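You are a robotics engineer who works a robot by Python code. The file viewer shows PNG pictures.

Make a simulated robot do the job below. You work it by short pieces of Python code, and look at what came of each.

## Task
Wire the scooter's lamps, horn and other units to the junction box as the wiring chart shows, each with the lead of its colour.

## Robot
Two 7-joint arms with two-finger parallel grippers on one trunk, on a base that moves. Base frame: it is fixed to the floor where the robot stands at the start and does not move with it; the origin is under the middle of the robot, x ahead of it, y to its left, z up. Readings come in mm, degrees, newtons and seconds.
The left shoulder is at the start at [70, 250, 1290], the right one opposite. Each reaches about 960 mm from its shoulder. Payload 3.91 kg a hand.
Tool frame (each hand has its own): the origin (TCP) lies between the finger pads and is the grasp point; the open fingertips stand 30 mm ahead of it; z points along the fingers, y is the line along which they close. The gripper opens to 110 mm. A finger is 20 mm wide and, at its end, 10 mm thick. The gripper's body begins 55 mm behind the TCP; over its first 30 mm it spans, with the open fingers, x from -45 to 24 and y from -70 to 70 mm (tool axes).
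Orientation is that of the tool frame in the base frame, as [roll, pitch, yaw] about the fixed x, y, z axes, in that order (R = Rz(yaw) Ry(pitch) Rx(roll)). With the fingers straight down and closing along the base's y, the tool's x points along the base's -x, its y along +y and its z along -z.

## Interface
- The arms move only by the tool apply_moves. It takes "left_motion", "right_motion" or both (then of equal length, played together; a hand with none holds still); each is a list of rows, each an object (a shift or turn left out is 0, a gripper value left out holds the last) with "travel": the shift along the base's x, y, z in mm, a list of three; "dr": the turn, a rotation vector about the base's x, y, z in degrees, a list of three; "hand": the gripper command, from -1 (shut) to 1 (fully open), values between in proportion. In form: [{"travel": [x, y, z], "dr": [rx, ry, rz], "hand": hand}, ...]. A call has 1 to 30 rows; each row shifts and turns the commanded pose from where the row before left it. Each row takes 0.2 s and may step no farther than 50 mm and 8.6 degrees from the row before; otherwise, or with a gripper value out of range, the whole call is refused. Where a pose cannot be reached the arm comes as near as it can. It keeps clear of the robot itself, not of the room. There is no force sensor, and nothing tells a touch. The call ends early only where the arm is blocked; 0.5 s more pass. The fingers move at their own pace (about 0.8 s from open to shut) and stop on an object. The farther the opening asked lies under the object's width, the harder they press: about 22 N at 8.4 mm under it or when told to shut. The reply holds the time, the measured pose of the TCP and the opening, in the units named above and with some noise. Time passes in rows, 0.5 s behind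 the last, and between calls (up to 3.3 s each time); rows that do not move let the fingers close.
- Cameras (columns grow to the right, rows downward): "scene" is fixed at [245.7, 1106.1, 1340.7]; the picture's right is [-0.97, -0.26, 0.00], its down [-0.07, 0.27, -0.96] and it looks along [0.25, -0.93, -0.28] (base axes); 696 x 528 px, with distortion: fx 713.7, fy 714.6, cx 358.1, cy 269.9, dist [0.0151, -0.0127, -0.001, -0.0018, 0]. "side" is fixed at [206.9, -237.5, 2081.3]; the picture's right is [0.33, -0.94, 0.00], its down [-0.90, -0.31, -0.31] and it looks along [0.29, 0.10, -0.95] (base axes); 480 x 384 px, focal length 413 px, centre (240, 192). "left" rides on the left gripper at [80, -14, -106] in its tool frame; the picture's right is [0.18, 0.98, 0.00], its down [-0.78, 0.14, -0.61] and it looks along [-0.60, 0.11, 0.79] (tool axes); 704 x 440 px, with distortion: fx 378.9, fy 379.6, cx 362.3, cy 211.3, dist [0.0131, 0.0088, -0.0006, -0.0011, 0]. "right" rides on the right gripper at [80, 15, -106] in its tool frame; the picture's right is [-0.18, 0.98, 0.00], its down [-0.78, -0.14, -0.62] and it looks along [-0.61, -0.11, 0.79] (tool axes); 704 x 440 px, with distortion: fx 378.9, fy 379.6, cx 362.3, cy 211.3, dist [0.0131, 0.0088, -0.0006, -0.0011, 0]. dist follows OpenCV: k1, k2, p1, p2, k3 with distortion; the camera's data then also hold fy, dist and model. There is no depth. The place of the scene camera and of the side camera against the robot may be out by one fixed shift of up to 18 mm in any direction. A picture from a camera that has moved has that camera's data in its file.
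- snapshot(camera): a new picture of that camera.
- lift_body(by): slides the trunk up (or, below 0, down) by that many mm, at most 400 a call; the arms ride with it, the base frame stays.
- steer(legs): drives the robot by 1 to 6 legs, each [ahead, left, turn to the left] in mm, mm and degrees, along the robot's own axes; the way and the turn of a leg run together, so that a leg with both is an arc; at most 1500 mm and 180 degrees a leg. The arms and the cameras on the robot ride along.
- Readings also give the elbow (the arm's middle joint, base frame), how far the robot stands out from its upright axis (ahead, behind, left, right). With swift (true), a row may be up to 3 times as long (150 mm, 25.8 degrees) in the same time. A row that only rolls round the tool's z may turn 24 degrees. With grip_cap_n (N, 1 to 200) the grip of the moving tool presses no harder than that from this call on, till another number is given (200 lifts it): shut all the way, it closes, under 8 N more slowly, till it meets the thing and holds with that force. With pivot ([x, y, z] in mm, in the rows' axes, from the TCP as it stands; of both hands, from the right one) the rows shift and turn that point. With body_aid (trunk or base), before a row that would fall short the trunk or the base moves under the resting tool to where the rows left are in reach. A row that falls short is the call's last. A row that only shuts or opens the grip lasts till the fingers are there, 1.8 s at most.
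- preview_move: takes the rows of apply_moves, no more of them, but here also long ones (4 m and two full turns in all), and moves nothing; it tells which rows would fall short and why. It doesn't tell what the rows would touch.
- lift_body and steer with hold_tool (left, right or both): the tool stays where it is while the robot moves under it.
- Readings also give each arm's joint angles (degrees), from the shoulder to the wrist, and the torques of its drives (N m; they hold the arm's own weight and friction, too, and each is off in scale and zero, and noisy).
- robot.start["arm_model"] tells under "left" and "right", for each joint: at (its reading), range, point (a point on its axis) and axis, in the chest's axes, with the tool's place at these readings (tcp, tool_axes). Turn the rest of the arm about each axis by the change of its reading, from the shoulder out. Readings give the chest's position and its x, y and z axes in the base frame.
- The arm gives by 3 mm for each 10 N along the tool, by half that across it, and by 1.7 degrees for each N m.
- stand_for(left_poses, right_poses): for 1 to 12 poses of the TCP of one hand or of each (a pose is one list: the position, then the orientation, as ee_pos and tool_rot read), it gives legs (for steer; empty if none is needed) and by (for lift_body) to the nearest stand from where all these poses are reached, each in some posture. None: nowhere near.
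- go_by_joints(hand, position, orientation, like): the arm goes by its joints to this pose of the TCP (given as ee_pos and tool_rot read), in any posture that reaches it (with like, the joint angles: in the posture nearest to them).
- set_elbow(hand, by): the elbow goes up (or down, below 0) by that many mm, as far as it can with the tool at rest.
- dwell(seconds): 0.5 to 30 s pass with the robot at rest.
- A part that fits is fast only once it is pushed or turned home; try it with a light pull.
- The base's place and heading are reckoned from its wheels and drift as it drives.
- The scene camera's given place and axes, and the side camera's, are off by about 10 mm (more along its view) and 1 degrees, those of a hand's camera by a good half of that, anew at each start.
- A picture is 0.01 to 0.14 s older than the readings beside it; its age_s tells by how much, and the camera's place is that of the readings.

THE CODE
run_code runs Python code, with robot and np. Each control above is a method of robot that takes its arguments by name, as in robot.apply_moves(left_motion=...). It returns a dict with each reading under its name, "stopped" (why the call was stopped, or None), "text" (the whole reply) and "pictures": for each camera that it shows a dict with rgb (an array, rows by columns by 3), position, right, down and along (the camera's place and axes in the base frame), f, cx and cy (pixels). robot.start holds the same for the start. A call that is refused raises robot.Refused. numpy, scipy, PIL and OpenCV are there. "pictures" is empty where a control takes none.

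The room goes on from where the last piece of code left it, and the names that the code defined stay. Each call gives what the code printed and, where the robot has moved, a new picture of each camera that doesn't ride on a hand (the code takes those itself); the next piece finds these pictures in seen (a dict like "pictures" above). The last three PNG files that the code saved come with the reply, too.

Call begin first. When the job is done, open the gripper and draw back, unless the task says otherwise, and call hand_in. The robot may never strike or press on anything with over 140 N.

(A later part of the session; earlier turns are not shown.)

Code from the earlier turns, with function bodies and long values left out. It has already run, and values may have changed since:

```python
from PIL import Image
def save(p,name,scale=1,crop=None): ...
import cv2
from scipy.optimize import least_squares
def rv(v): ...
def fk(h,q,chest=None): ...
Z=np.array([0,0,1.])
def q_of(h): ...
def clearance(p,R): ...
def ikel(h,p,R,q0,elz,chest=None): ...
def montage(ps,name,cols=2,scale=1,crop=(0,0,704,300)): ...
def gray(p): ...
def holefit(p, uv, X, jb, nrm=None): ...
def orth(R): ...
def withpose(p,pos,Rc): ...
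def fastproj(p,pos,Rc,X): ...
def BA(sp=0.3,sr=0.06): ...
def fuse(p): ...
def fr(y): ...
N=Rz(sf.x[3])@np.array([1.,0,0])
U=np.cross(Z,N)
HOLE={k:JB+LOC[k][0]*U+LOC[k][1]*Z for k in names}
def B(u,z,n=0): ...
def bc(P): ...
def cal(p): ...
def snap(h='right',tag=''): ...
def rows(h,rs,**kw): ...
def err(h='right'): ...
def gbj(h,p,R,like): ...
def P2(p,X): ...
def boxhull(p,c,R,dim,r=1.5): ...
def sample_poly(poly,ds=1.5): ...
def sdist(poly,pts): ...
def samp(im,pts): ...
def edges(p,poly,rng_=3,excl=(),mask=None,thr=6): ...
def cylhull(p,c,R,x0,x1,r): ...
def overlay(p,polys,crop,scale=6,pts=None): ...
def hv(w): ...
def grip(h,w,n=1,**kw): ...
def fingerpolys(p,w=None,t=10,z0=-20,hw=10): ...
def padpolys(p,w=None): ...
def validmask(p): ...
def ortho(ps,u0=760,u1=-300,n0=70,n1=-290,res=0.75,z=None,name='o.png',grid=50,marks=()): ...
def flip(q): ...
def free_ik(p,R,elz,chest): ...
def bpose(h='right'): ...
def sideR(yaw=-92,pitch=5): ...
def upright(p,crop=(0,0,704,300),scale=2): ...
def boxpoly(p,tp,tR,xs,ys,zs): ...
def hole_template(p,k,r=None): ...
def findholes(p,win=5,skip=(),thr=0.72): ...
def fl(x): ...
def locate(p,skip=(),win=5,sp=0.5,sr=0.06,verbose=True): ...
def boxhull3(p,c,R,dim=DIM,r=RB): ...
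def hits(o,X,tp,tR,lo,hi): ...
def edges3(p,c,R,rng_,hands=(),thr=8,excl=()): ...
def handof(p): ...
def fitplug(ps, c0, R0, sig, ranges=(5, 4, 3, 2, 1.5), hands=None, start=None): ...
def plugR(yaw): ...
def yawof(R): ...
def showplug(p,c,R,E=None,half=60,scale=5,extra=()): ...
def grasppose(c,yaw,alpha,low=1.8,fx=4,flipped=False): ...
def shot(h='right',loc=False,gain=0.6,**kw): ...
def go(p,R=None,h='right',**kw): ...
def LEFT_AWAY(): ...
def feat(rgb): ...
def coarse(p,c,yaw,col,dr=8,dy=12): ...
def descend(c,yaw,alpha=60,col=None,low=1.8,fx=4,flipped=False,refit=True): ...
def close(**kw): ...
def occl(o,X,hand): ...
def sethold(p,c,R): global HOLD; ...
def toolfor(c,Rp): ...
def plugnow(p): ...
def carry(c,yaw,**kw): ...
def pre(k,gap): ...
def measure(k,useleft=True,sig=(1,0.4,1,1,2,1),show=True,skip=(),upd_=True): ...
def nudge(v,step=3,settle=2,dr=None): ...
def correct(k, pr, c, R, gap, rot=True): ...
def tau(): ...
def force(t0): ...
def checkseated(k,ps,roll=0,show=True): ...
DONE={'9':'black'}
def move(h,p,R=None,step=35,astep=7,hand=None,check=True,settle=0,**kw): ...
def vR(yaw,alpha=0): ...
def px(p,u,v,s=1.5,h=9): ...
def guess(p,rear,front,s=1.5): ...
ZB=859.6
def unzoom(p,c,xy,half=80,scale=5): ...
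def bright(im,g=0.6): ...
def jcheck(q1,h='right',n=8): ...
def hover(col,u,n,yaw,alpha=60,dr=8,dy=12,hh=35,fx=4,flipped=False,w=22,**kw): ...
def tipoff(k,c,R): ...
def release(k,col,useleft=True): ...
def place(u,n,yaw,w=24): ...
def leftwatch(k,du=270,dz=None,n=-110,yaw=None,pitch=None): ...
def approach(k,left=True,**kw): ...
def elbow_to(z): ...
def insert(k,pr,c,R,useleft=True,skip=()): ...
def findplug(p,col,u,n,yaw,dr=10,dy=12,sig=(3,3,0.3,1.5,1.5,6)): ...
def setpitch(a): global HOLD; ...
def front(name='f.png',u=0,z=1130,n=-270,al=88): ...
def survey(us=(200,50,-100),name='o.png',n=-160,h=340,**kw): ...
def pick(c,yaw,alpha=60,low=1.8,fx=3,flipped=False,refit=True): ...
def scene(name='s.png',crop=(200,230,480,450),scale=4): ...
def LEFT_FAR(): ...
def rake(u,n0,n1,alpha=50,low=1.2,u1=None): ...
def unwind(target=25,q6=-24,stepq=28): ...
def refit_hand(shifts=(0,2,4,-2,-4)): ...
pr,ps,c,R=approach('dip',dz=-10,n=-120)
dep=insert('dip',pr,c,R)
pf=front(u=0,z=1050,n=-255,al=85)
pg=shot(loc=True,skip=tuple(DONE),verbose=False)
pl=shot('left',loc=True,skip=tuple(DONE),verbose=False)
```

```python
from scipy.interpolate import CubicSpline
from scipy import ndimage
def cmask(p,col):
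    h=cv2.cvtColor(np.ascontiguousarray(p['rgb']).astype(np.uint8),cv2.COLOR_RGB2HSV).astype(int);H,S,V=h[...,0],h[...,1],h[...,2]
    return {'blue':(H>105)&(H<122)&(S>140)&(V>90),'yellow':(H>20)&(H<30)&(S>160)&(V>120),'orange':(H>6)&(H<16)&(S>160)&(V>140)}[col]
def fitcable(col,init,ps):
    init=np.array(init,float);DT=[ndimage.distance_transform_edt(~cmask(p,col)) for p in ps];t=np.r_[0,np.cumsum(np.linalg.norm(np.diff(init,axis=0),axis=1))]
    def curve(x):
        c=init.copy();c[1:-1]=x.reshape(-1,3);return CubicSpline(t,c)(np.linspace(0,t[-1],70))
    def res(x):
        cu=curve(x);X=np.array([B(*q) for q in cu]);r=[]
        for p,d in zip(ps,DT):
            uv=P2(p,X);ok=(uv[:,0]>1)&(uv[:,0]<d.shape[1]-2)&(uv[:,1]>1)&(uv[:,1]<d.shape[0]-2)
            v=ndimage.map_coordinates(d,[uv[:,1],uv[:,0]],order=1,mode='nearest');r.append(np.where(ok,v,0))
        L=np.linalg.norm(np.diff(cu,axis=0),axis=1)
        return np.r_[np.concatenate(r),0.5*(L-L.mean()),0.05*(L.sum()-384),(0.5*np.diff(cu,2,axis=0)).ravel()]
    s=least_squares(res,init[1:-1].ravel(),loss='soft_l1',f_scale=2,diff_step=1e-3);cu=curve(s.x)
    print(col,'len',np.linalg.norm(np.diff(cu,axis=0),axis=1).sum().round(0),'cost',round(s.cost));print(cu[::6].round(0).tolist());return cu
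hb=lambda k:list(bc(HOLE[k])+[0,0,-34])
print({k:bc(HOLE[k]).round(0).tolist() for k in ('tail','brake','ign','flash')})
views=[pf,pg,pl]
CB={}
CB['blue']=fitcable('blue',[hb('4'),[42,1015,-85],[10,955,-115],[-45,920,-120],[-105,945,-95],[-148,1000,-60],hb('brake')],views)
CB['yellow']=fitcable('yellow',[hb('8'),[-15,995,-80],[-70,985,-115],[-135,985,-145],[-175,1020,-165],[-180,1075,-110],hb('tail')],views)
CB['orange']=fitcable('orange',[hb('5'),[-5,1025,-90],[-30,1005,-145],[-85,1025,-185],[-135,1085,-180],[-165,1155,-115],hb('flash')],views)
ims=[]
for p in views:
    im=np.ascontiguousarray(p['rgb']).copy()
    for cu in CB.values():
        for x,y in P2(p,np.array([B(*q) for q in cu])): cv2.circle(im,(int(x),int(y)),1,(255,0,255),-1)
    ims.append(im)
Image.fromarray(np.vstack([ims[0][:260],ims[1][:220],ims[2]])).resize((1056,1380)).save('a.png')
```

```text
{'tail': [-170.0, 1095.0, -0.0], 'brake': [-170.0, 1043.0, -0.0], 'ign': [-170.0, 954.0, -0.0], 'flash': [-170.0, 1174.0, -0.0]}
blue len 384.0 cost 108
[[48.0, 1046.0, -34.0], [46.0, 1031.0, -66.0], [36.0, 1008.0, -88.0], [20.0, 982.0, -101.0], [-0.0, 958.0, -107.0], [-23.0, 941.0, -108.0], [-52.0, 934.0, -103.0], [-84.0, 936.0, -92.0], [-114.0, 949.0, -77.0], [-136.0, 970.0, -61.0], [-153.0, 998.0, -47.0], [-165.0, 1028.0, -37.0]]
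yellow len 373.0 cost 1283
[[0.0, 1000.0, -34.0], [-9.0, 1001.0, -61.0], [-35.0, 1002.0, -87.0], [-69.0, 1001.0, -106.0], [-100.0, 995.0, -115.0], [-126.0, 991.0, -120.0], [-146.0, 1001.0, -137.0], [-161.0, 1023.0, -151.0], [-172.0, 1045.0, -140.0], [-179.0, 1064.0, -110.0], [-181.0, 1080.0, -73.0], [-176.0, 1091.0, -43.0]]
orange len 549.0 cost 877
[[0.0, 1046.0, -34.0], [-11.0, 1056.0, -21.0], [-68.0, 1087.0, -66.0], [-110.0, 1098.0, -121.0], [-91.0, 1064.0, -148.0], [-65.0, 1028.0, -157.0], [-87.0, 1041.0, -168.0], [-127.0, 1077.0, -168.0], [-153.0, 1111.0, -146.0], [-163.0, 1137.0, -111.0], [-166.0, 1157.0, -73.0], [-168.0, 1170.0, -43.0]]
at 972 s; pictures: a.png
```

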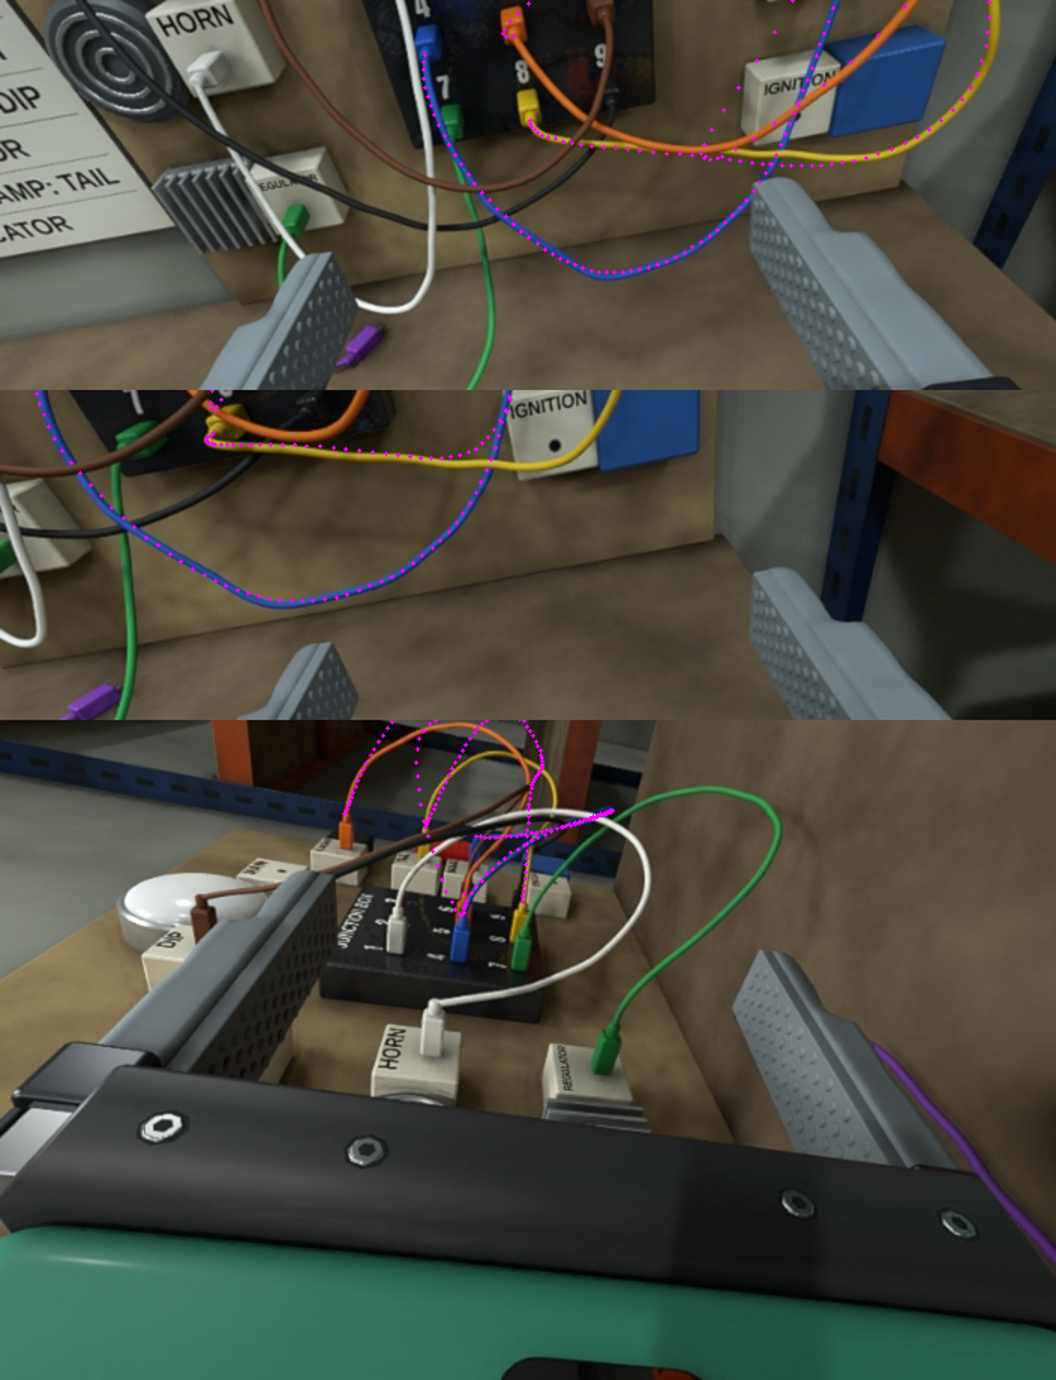

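```python
from scipy.spatial import cKDTree
def fitpts(init,obs):
    init=np.array(init,float);t=np.r_[0,np.cumsum(np.linalg.norm(np.diff(init,axis=0),axis=1))]
    def curve(x,n=70):
        c=init.copy();c[1:-1]=x.reshape(-1,3);return CubicSpline(t,c)(np.linspace(0,t[-1],n))
    B0=B(0,0,0);M=np.array([U,Z,N])
    def res(x):
        X=B0+curve(x,200)@M;r=[]
        for p,pts in obs:
            uv=P2(p,X);_,i=cKDTree(uv[:-1]).query(pts);a=uv[i];d=uv[i+1]-a;d/=np.linalg.norm(d,axis=1)[:,None];e=pts-a;r.append(e[:,0]*d[:,1]-e[:,1]*d[:,0])
        cu=curve(x);L=np.linalg.norm(np.diff(cu,axis=0),axis=1)
        return np.r_[np.concatenate(r),0.5*(L-L.mean()),0.1*(L.sum()-384),(1.5*np.diff(cu,2,axis=0)).ravel()]
    s=least_squares(res,init[1:-1].ravel(),diff_step=1e-4);cu=curve(s.x)
    print('len',np.linalg.norm(np.diff(cu,axis=0),axis=1).sum().round(0),'cost',round(s.cost));print(cu[::6].round(0).tolist());return cu
A=lambda L,s,oy=0:(np.array(L,float)-[0,oy])/s
CB['yellow']=fitpts([hb('8'),[-15,995,-80],[-70,985,-115],[-135,985,-135],[-175,1020,-145],[-180,1075,-100],hb('tail')],
 [(pf,A([(712,170),(740,184),(800,191),(900,197),(1000,204),(1080,208),(1150,211),(1200,201),(1260,160),(1310,90),(1328,30),(1326,0)],2)),
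  (pg,A([(285,70),(340,78),(450,87),(550,90),(620,98),(700,102),(750,92),(790,60),(818,10)],2)),
  (pl,A([(527,870),(535,840),(555,810),(550,780),(530,760),(500,753),(470,762),(440,790)],1.5,720))])
CB['orange']=fitpts([hb('5'),[-5,1025,-90],[-30,1005,-135],[-85,1025,-165],[-135,1085,-165],[-165,1155,-105],hb('flash')],
 [(pf,A([(690,58),(730,110),(790,160),(860,190),(930,201),(1000,185),(1070,142),(1140,88),(1200,22),(1218,0)],2)),
  (pg,A([(255,0),(300,35),(350,57),(400,63),(450,50),(485,10)],2)),
  (pl,A([(475,885),(505,840),(527,790),(520,760),(490,730),(455,724),(410,735),(370,765)],1.5,720))])
```

```text
len 376.0 cost 27
[[0.0, 1000.0, -34.0], [-15.0, 998.0, -61.0], [-44.0, 993.0, -71.0], [-81.0, 986.0, -73.0], [-117.0, 977.0, -77.0], [-149.0, 971.0, -85.0], [-174.0, 977.0, -99.0], [-190.0, 995.0, -111.0], [-197.0, 1021.0, -113.0], [-195.0, 1050.0, -102.0], [-188.0, 1075.0, -81.0], [-177.0, 1092.0, -52.0]]
len 382.0 cost 18
[[0.0, 1046.0, -34.0], [-13.0, 1027.0, -62.0], [-35.0, 1013.0, -85.0], [-60.0, 1005.0, -103.0], [-84.0, 1008.0, -118.0], [-107.0, 1021.0, -129.0], [-131.0, 1043.0, -135.0], [-150.0, 1071.0, -134.0], [-163.0, 1100.0, -124.0], [-169.0, 1127.0, -105.0], [-171.0, 1151.0, -80.0], [-171.0, 1168.0, -50.0]]
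at 972 s; pictures: none, as the robot has not moved
```

```python
move('right',B(-150,1010,-255),vR(-25,85),settle=1);bpose();p1=shot()
move('right',B(-60,1100,-230),vR(-30,80),settle=1);bpose();p2=shot()
save(p1,'a.png',2);save(p2,'b.png',2)
a,b,P,_=fk('right',q_of('right'));print([(b.T@(x-a)).round(0).tolist() for x in P[3:]])
```

```text
right cmd(u,z,n) [-150. 1010. -255.] err [ 0.3  1.1  1.8 -0.6  0.2  0.1] w 110.3 q [  -8.   43.  -15.  122.  -38.  -46. -105.] elb [-177.  998. -778.]
right cmd(u,z,n) [ -60. 1100. -230.] err [ 0.9  0.9  2.6 -0.6  0.4  0.2] w 110.3 q [  11.   33.  -26.  132.  -28.  -75. -126.] elb [-145.  962. -666.]
[[-200.0, 290.0, -305.0], [-143.0, 196.0, -257.0], [0.0, -0.0, -190.0], [0.0, -0.0, -135.0]]
at 976 s; pictures: scene, side, a.png, b.png
```

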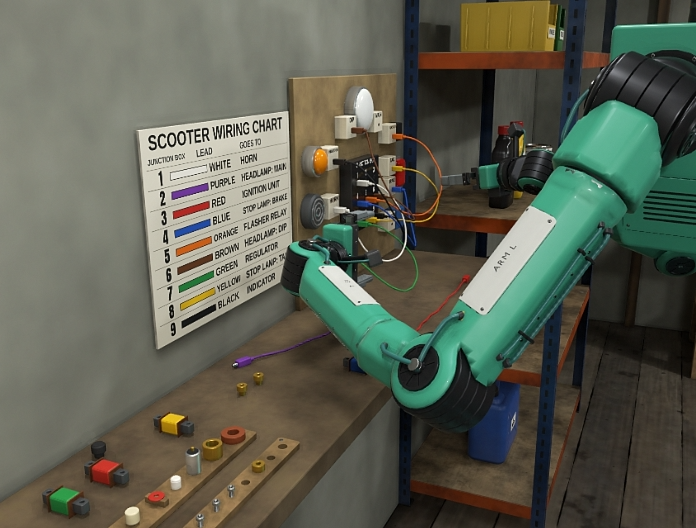

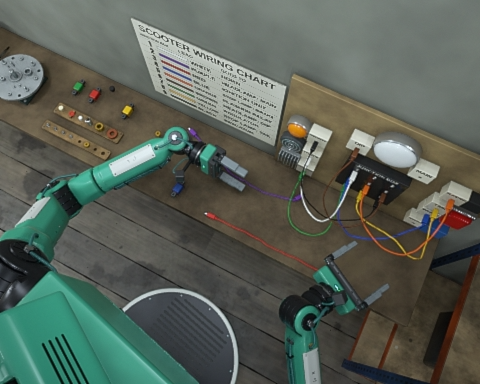

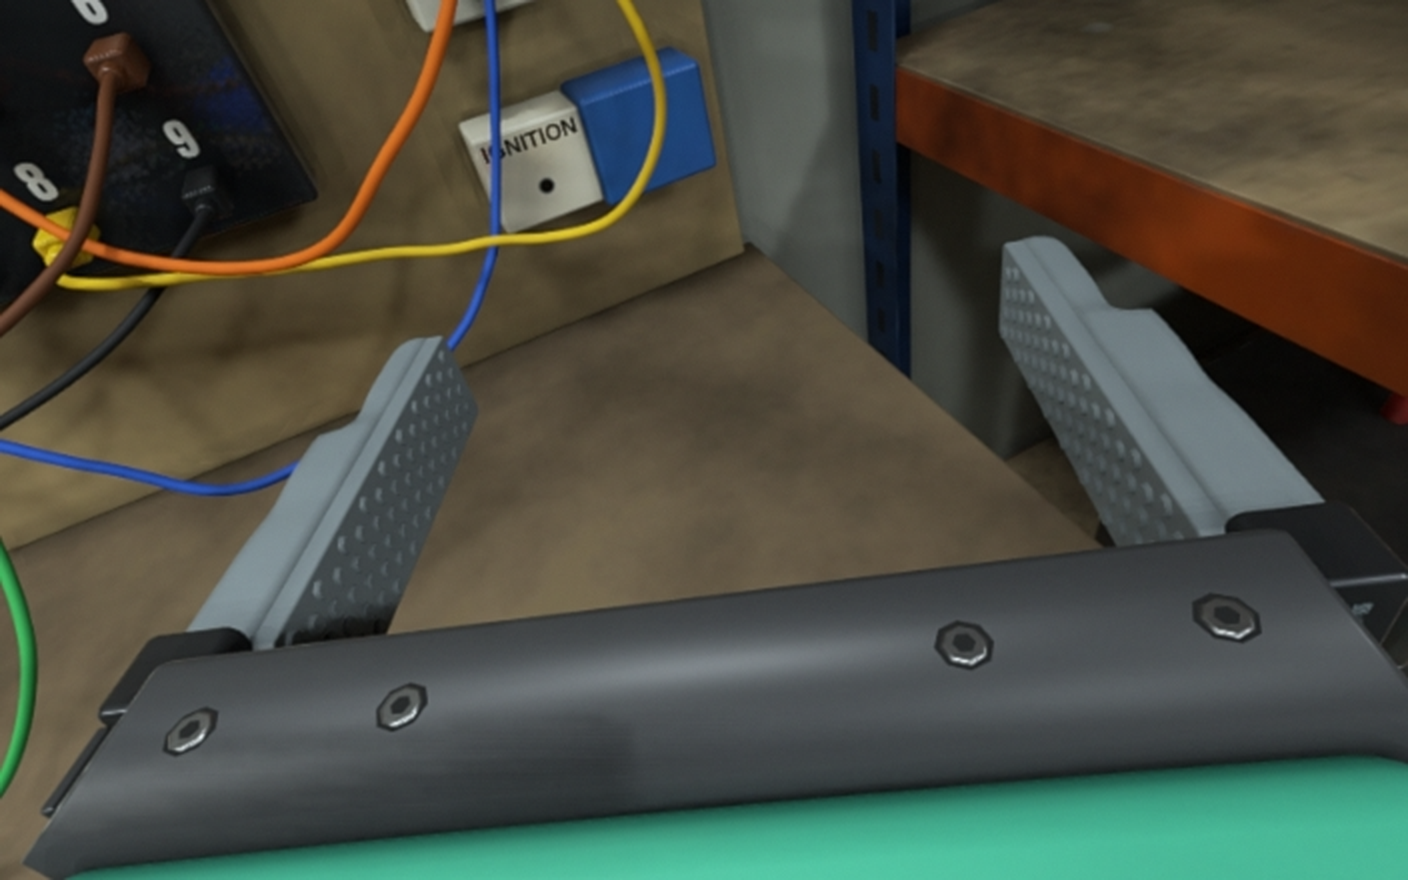

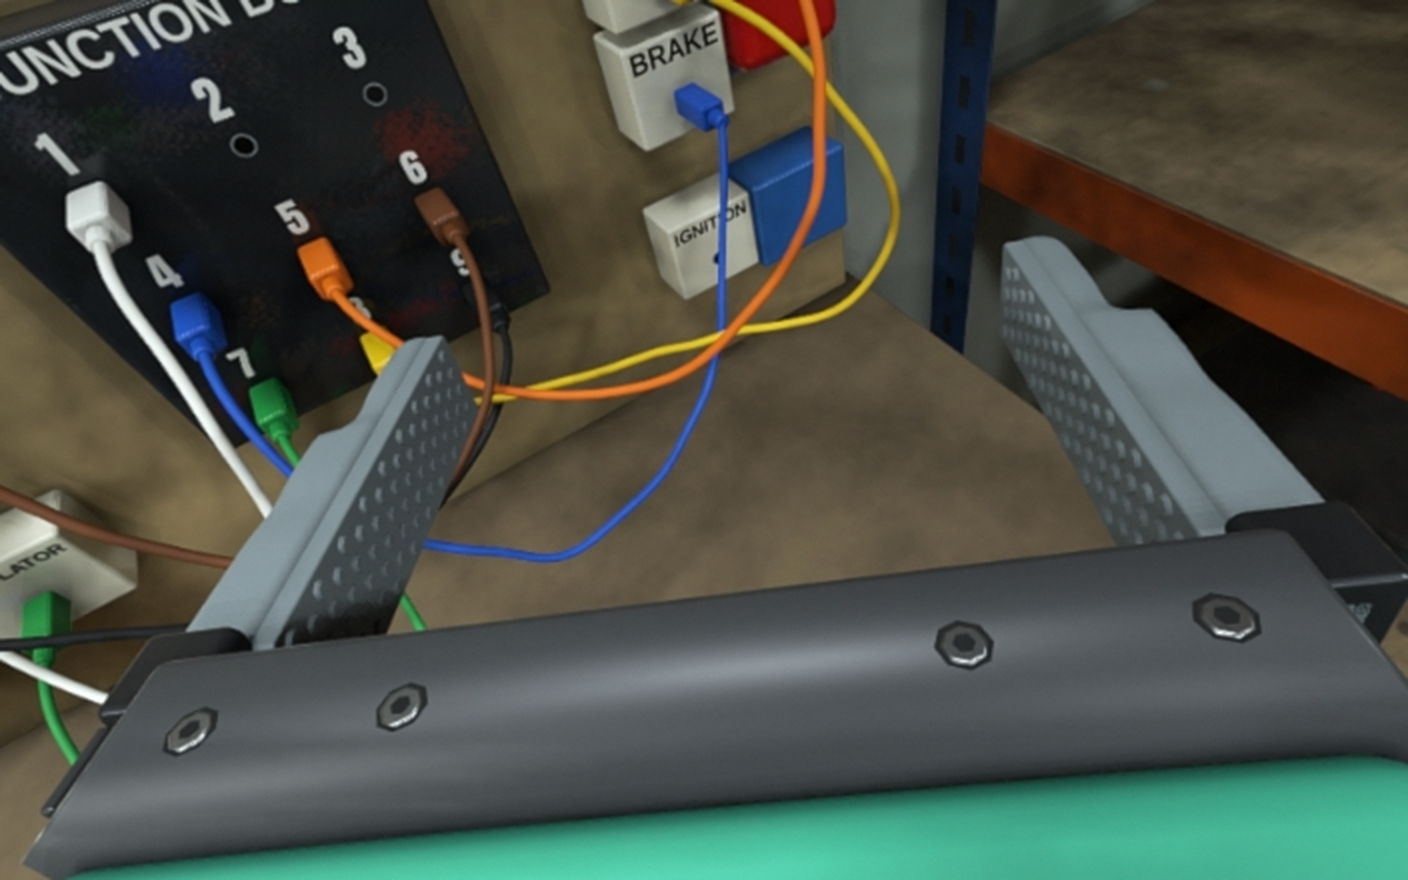

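```python
def lineN(obs):
    def res(x):
        r=[]
        for p,pts in obs:
            uv=P2(p,np.array([B(x[0],x[1],n) for n in np.linspace(20,-260,200)]));_,i=cKDTree(uv[:-1]).query(pts);a=uv[i];d=uv[i+1]-a;d/=np.linalg.norm(d,axis=1)[:,None];e=pts-a;r.append(e[:,0]*d[:,1]-e[:,1]*d[:,0])
        return np.concatenate(r)
    s=least_squares(res,[-360.,960.]);print(s.x.round(1),s.fun.round(1))
lineN([(p1,A([(897,66),(1406,265)],2)),(p2,A([(986,124),(1406,308)],2)),(pg,A([(1192,1),(1406,80)],2))])
lineN([(p1,A([(897,140),(1406,393)],2)),(p2,A([(980,183),(1406,395)],2)),(pg,A([(1170,97),(1406,228)],2))])
def plugRr(roll,yaw=0): return plugR(yaw)@rv([roll,0,0])
for r in (35,45,55,65,90):
    t,R=toolfor(pre('ign',-10),plugRr(r));W=lambda v:bc(t+R@np.array(v,float)).round(0)
    print(r,'wrist',W([0,0,-190]),'cam',W([80,15,-106]),'cam top',W([105,35,-100]),'rail',W([-45,70,-55]),W([24,70,-55]),W([-45,-70,-55]),W([24,-70,-55]))
```

```text
[-371.5  943.5] [ 0.9  0.6 -0.9 -0.2 -1.5  0.6]
[-372.1  903.1] [-0.2  1.  -1.8  0.5 -2.4  1.3]
35 wrist [-236. 1049. -198.] cam [-263. 1062.  -85.] cam top [-290. 1065.  -67.] rail [-232.  921. -105.] [-266.  969.  -70.] [-117. 1001. -105.] [-151. 1050.  -70.]
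45 wrist [-252. 1036. -198.] cam [-281. 1044.  -85.] cam top [-308. 1043.  -67.] rail [-225.  911. -105.] [-267.  953.  -70.] [-126. 1010. -105.] [-168. 1052.  -70.]
55 wrist [-265. 1021. -198.] cam [-295. 1023.  -85.] cam top [-321. 1017.  -67.] rail [-217.  902. -105.] [-265.  936.  -70.] [-136. 1016. -105.] [-185. 1050.  -70.]
65 wrist [-275. 1003. -198.] cam [-305. 1001.  -85.] cam top [-330.  990.  -67.] rail [-207.  894. -105.] [-261.  919.  -70.] [-148. 1021. -105.] [-202. 1046.  -70.]
90 wrist [-286.  954. -198.] cam [-312.  939.  -85.] cam top [-330.  919.  -67.] rail [-178.  884. -105.] [-238.  884.  -70.] [-178. 1024. -105.] [-238. 1024.  -70.]
at 976 s; pictures: none, as the robot has not moved
```

```python
LEFT_AWAY();LEFT_FAR()
move('right',B(100,1100,-240),vR(0,60),step=30,settle=0);bpose()
move('right',B(300,1030,-230),vR(0,45),step=30,settle=0);bpose()
move('right',B(350,960,-220),vR(-45,12),hand=hv(22),settle=0);bpose()
c,yaw=hover('red',365,-227,90,alpha=0,fx=0,flipped=True);print(bc(c),yaw)
```

```text
right cmd(u,z,n) [ 100. 1100. -240.] err [-0.1  0.8  0.8 -0.6  0.2 -0.2] w 110.3 q [  22.   27.  -36.  138.    4.  -87. -143.] elb [-124.  964. -586.]
right cmd(u,z,n) [ 300. 1030. -230.] err [-0.1  0.7  2.1 -0.6  0.2  0.5] w 110.3 q [  26.    1.  -56.  120.   -9. -102. -138.] elb [  44.  940. -518.]
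right cmd(u,z,n) [ 350.  960. -220.] err [-0.3 -0.3  1.1 -0.2  0.4  0.5] w 22.1 q [ 76.   0. -97.  93.  67. -91. -53.] elb [  19. 1195. -320.]
right cmd(u,z,n) [ 363.6  924.1 -227. ] err [ 1.4  0.2  0.3 -0.4  0.5  0.7] w 22.1 q [ 66.   1. -90.  88.  67. -89. -16.] elb [  12. 1134. -342.]
plug [ 365.2  865.6 -227.6] yaw 92.5 d [-0.6 -0.2  0.   0.9 -0.   2.5] (108, 0.13, 0.98)
[ 365.22  865.63 -227.59] 92.54747216105508
at 990 s; pictures: scene, side, b.png
```

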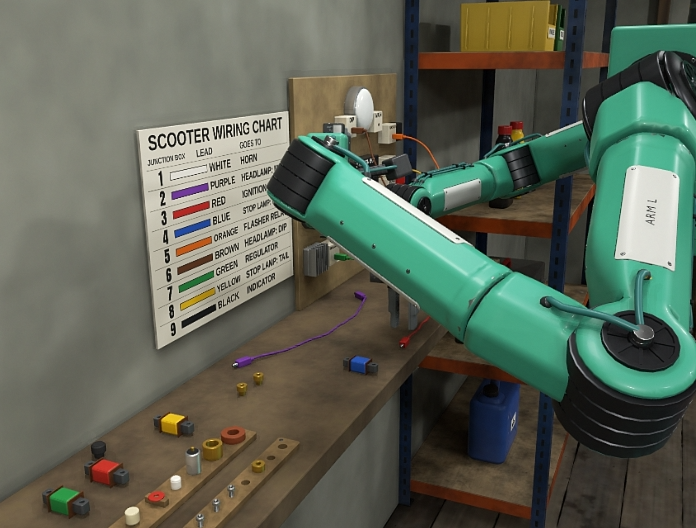

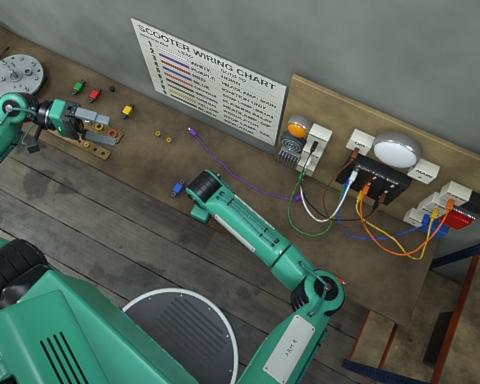

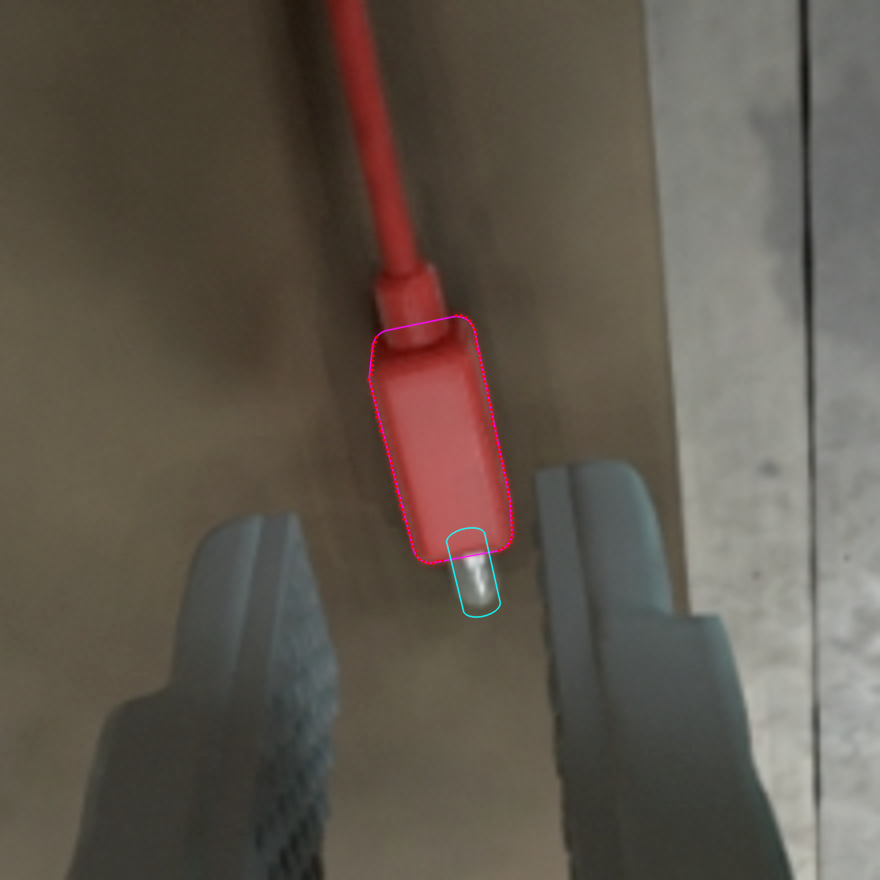

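```python
c,yaw=pick(c,yaw,alpha=0,low=3,fx=0,flipped=True)
b=bc(c);carry(B(b[0]+3,ZB+26,b[2]+10),yaw,step=10,settle=0)
carry(B(368,ZB+26,-175),75,step=12,astep=5,settle=0)
carry(B(355,ZB+22,-132),25,step=12,astep=5,settle=1);bpose()
p=place(355,-132,25)
```

```text
refit [ 0.6 -0.2  0.1  1.4 -0.6  0.3] (118, 0.15, 0.91)
at grasp: off [-0.9 -2.2  0.1]
width 11.2
in hand [-1.1  0.8  0.2 -0.7 -0.2  0.5] (66, 0.23, 0.8)
hold [-1.01  0.59 26.72] pitch -179.8
right cmd(u,z,n) [ 353.3  907.2 -134.1] err [ 0.8  2.3  1.3  0.1 -0.1  0.5] w 11.2 q [ 63.  -4. -81.  69.  61. -89.  33.] elb [  49. 1114. -348.]
at 1001 s; pictures: scene, side, b.png, a.png
```

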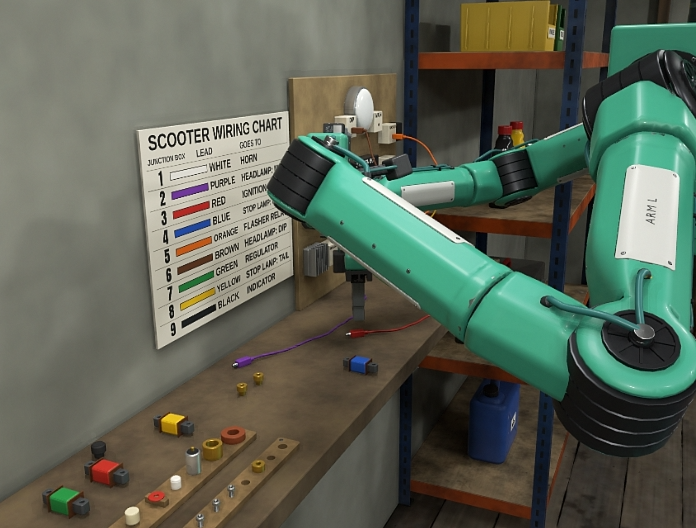

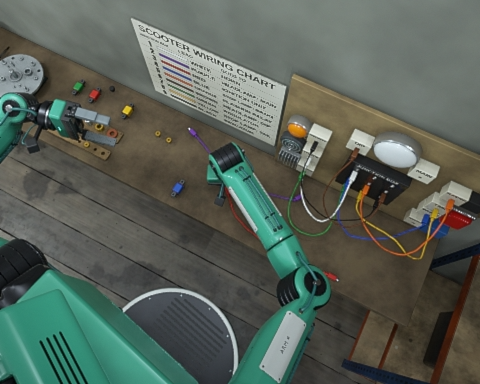

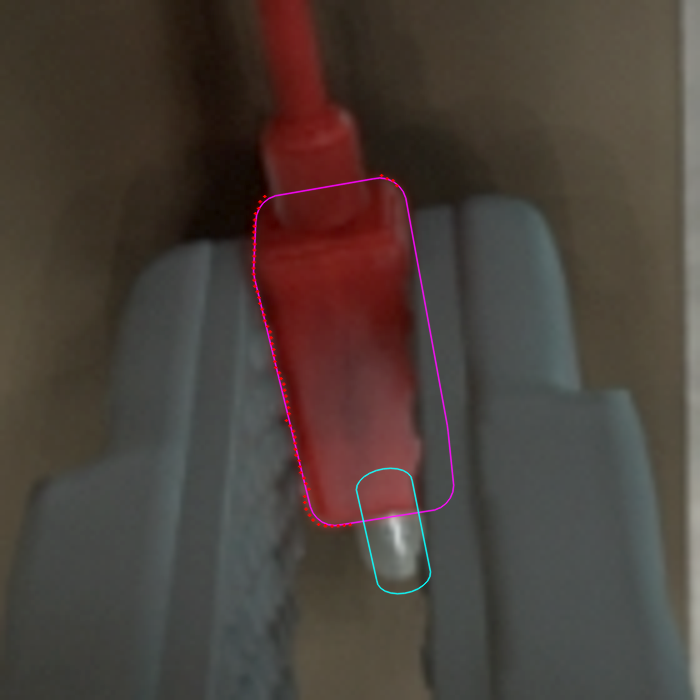

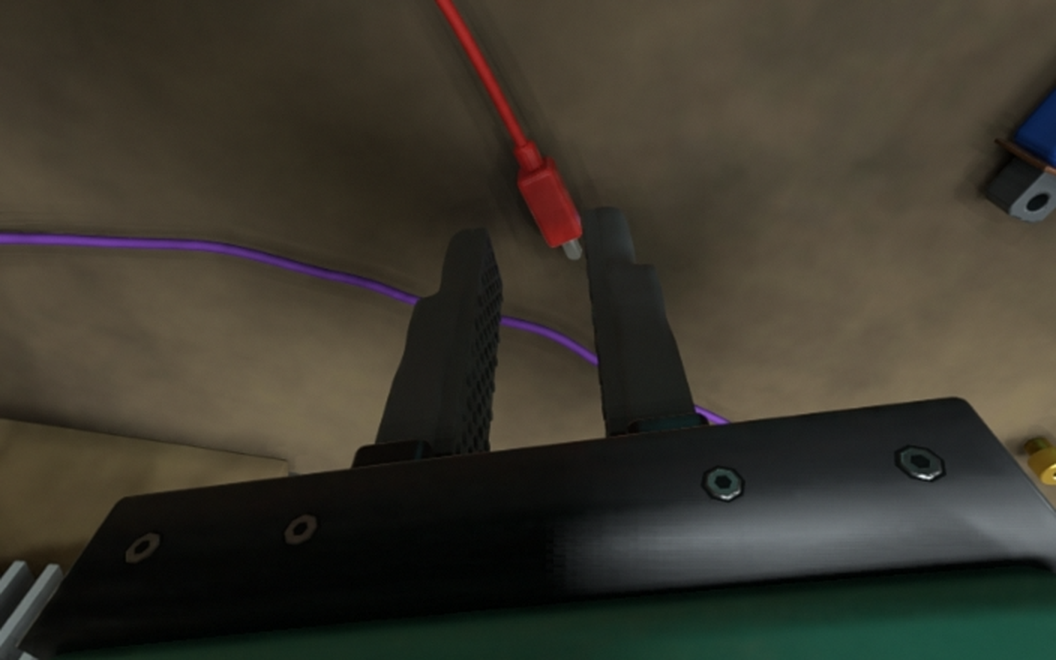

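```python
c,Rp,E=findplug(p,'red',357,-131,40,10,15);b=bc(c);y0=yawof(Rp)
move('right',B(345,970,-170),vR(-80,0),hand=hv(22),settle=0)
move('right',B(335,960,-180),vR(10,45),settle=0);bpose()
c,yaw=hover('red',b[0],b[2],y0,alpha=60,fx=3);print(bc(c),yaw)
```

```text
plug [ 357.3  865.7 -130.9] yaw 39.5 d [ 0.3 -0.4  0.1  0.  -0.2 -1.5] (86, 0.15, 0.99)
right cmd(u,z,n) [ 335.  960. -180.] err [-1.5 -0.1 -0.2 -0.6  0.1  0.4] w 22.4 q [  85.    6. -117.  106.   28.  -68.  -77.] elb [ -22. 1253. -321.]
right cmd(u,z,n) [ 333.1  918.5 -161.8] err [-0.   0.4 -0.7 -0.8 -0.3  0.1] w 22.4 q [  78.   15. -121.  102.   -9.  -38.  -79.] elb [ -86. 1206. -349.]
plug [ 357.2  865.5 -131.9] yaw 40.1 d [-3.1  0.1 -0.1 -0.4  0.9  0.6] (99, 0.18, 0.9)
[ 357.25  865.5  -131.9 ] 40.09988847995393
at 1008 s; pictures: scene, side, b.png
```

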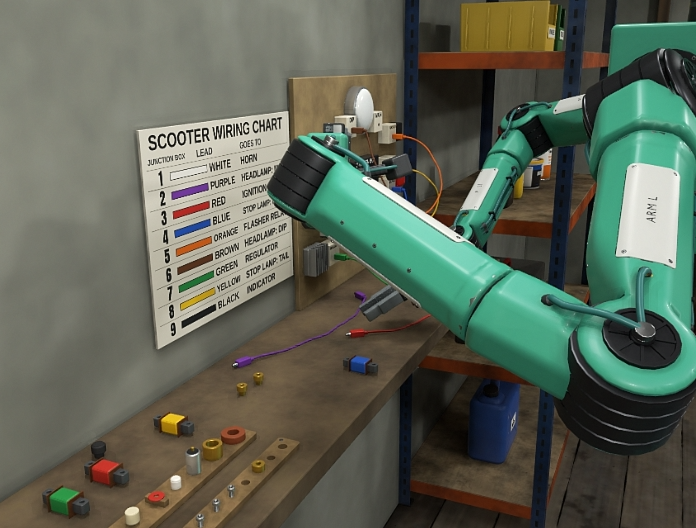

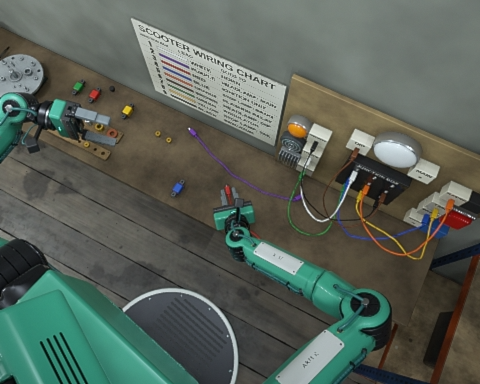

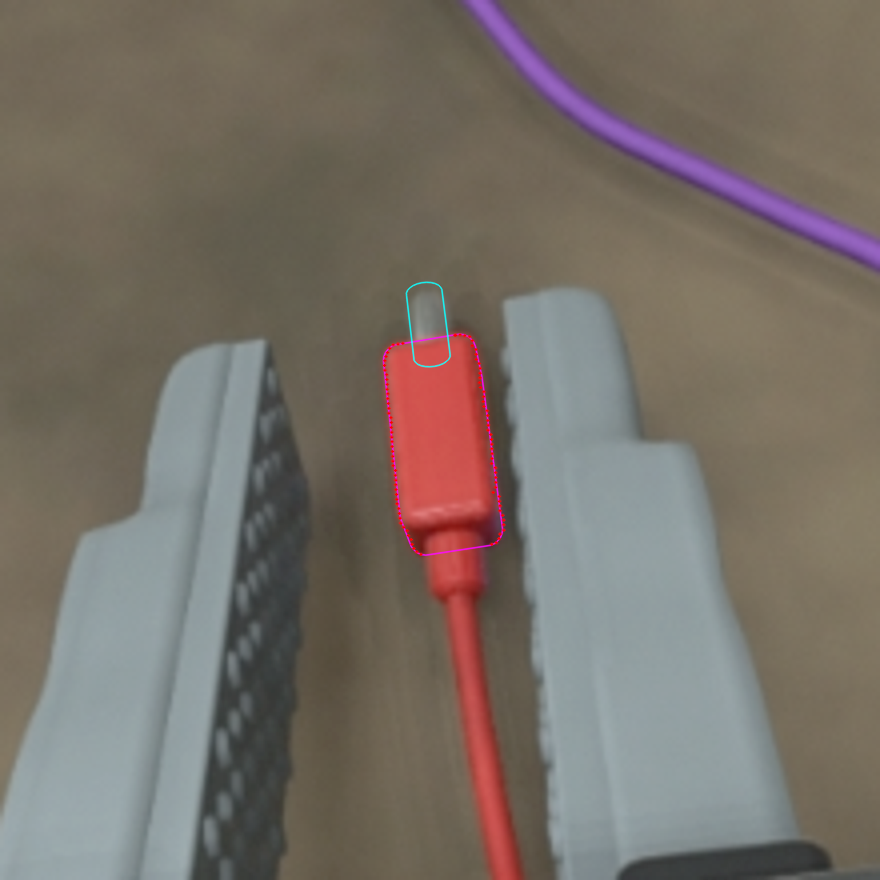

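```python
c,yaw=pick(c,yaw)
b=bc(c);carry(B(b[0]+15,ZB+50,b[2]+5),yaw,step=12,settle=0)
carry(B(420,1000,-110),42,step=18,astep=5,settle=0);bpose()
carry(B(445,1120,-100),40,step=18,astep=5,settle=0)
carry(B(435,1185,-95),30,step=15,astep=4,settle=1);elbow_to(1100)
s=snap('side');save(s,'a.png',4,(170,130,450,310));scene()
```

```text
refit [ 0.3 -1.4  0.  -1.   0.3  0. ] (111, 0.17, 0.87)
at grasp: off [-0.5  0.6 -0.3]
width 11.1
in hand [-1.1  0.3  0.2  0.6 -0.1 -0.3] (64, 0.18, 0.86)
hold [-4.98  0.35 29.44] pitch 59.6
right cmd(u,z,n) [ 405.4 1019.5 -125.9] err [-1.3 -1.3 -0.6 -0.7 -0.1  0.2] w 11.1 q [  93.    5. -120.   99.    9.  -35.  -81.] elb [ -18. 1305. -312.]
right cmd(u,z,n) [ 424.3 1204.5 -113.7] err [-0.8  1.3 -0.4 -0.6 -0.2 -0. ] w 11.1 q [  59.   -3.  -59.  102.   22.  -78. -144.] elb [  44. 1100. -356.]
at 1020 s; pictures: scene, side, b.png, a.png, s.png
```

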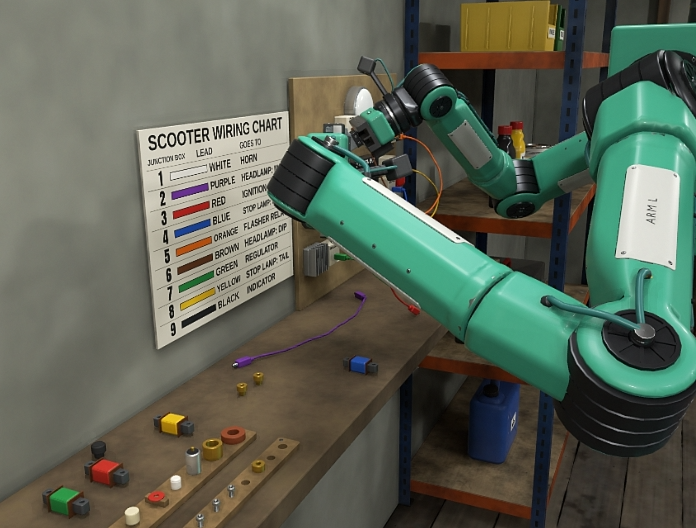

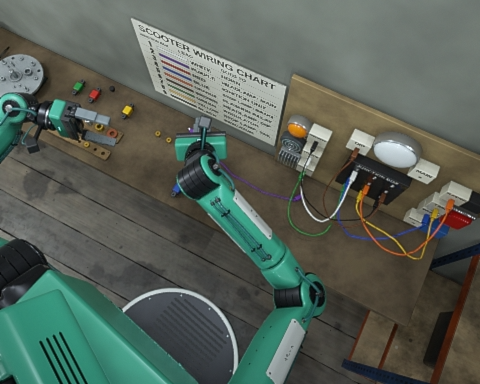

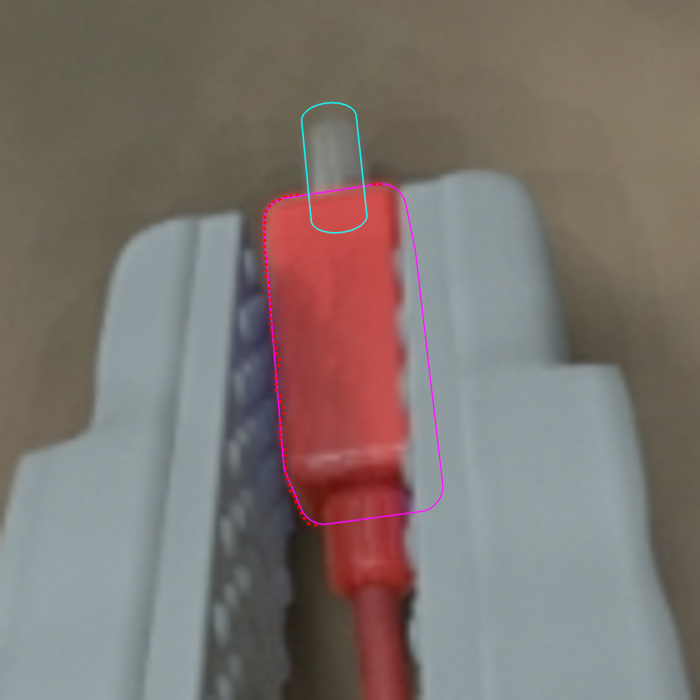

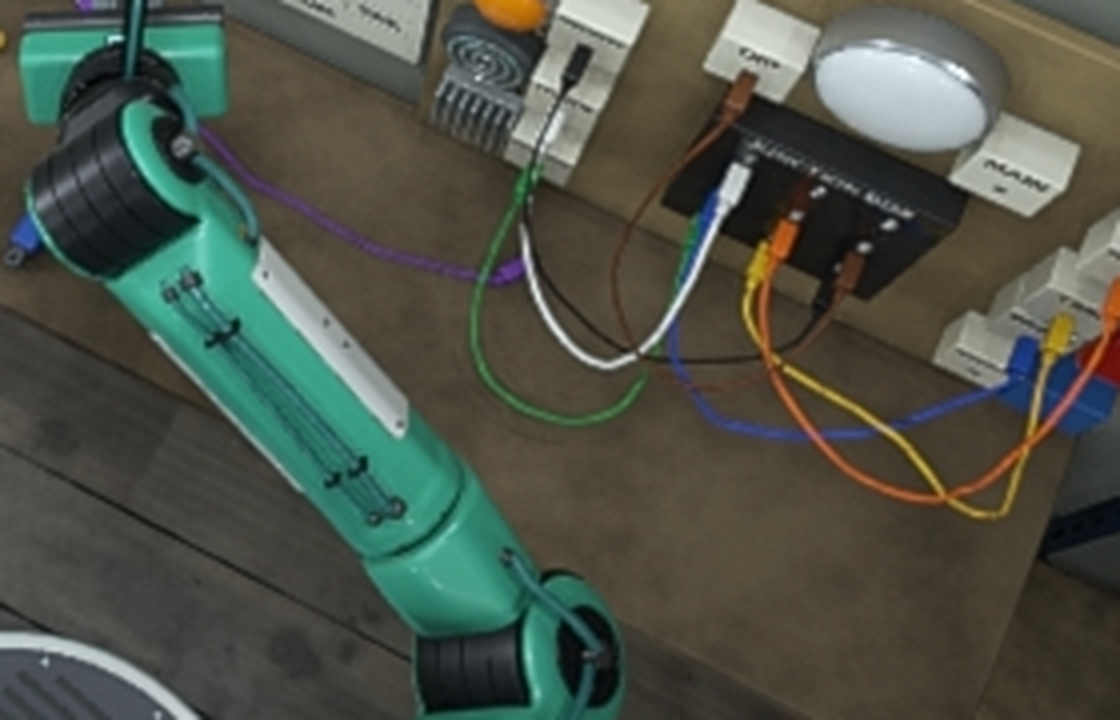

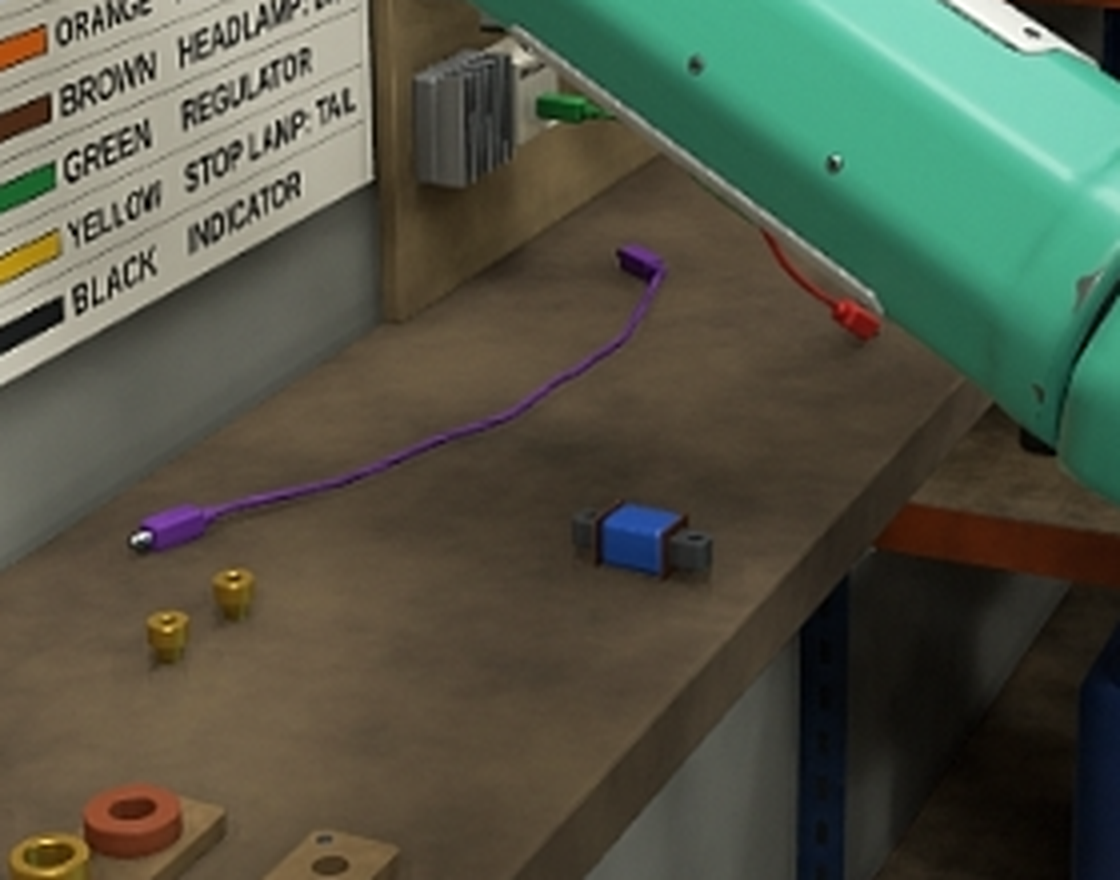

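```python
carry(B(430,1235,-85),20,step=15,astep=4,settle=1)
s=snap('scene');save(s,'b.png',4,(200,210,480,430))
carry(B(300,1220,-90),0,step=15,astep=4,settle=0)
carry(B(220,1150,-125),0,step=15,astep=4,settle=1);bpose()
s=snap('side');save(s,'a.png',4,(170,130,450,310));scene()
```

```text
right cmd(u,z,n) [ 220.9 1169.5 -146.4] err [-2.  -0.4  0.6 -0.8  0.4  0. ] w 11.1 q [  52.   15.  -56.  121.    8.  -97. -128.] elb [ -71. 1062. -413.]
at 1026 s; pictures: scene, side, b.png, a.png, s.png
```

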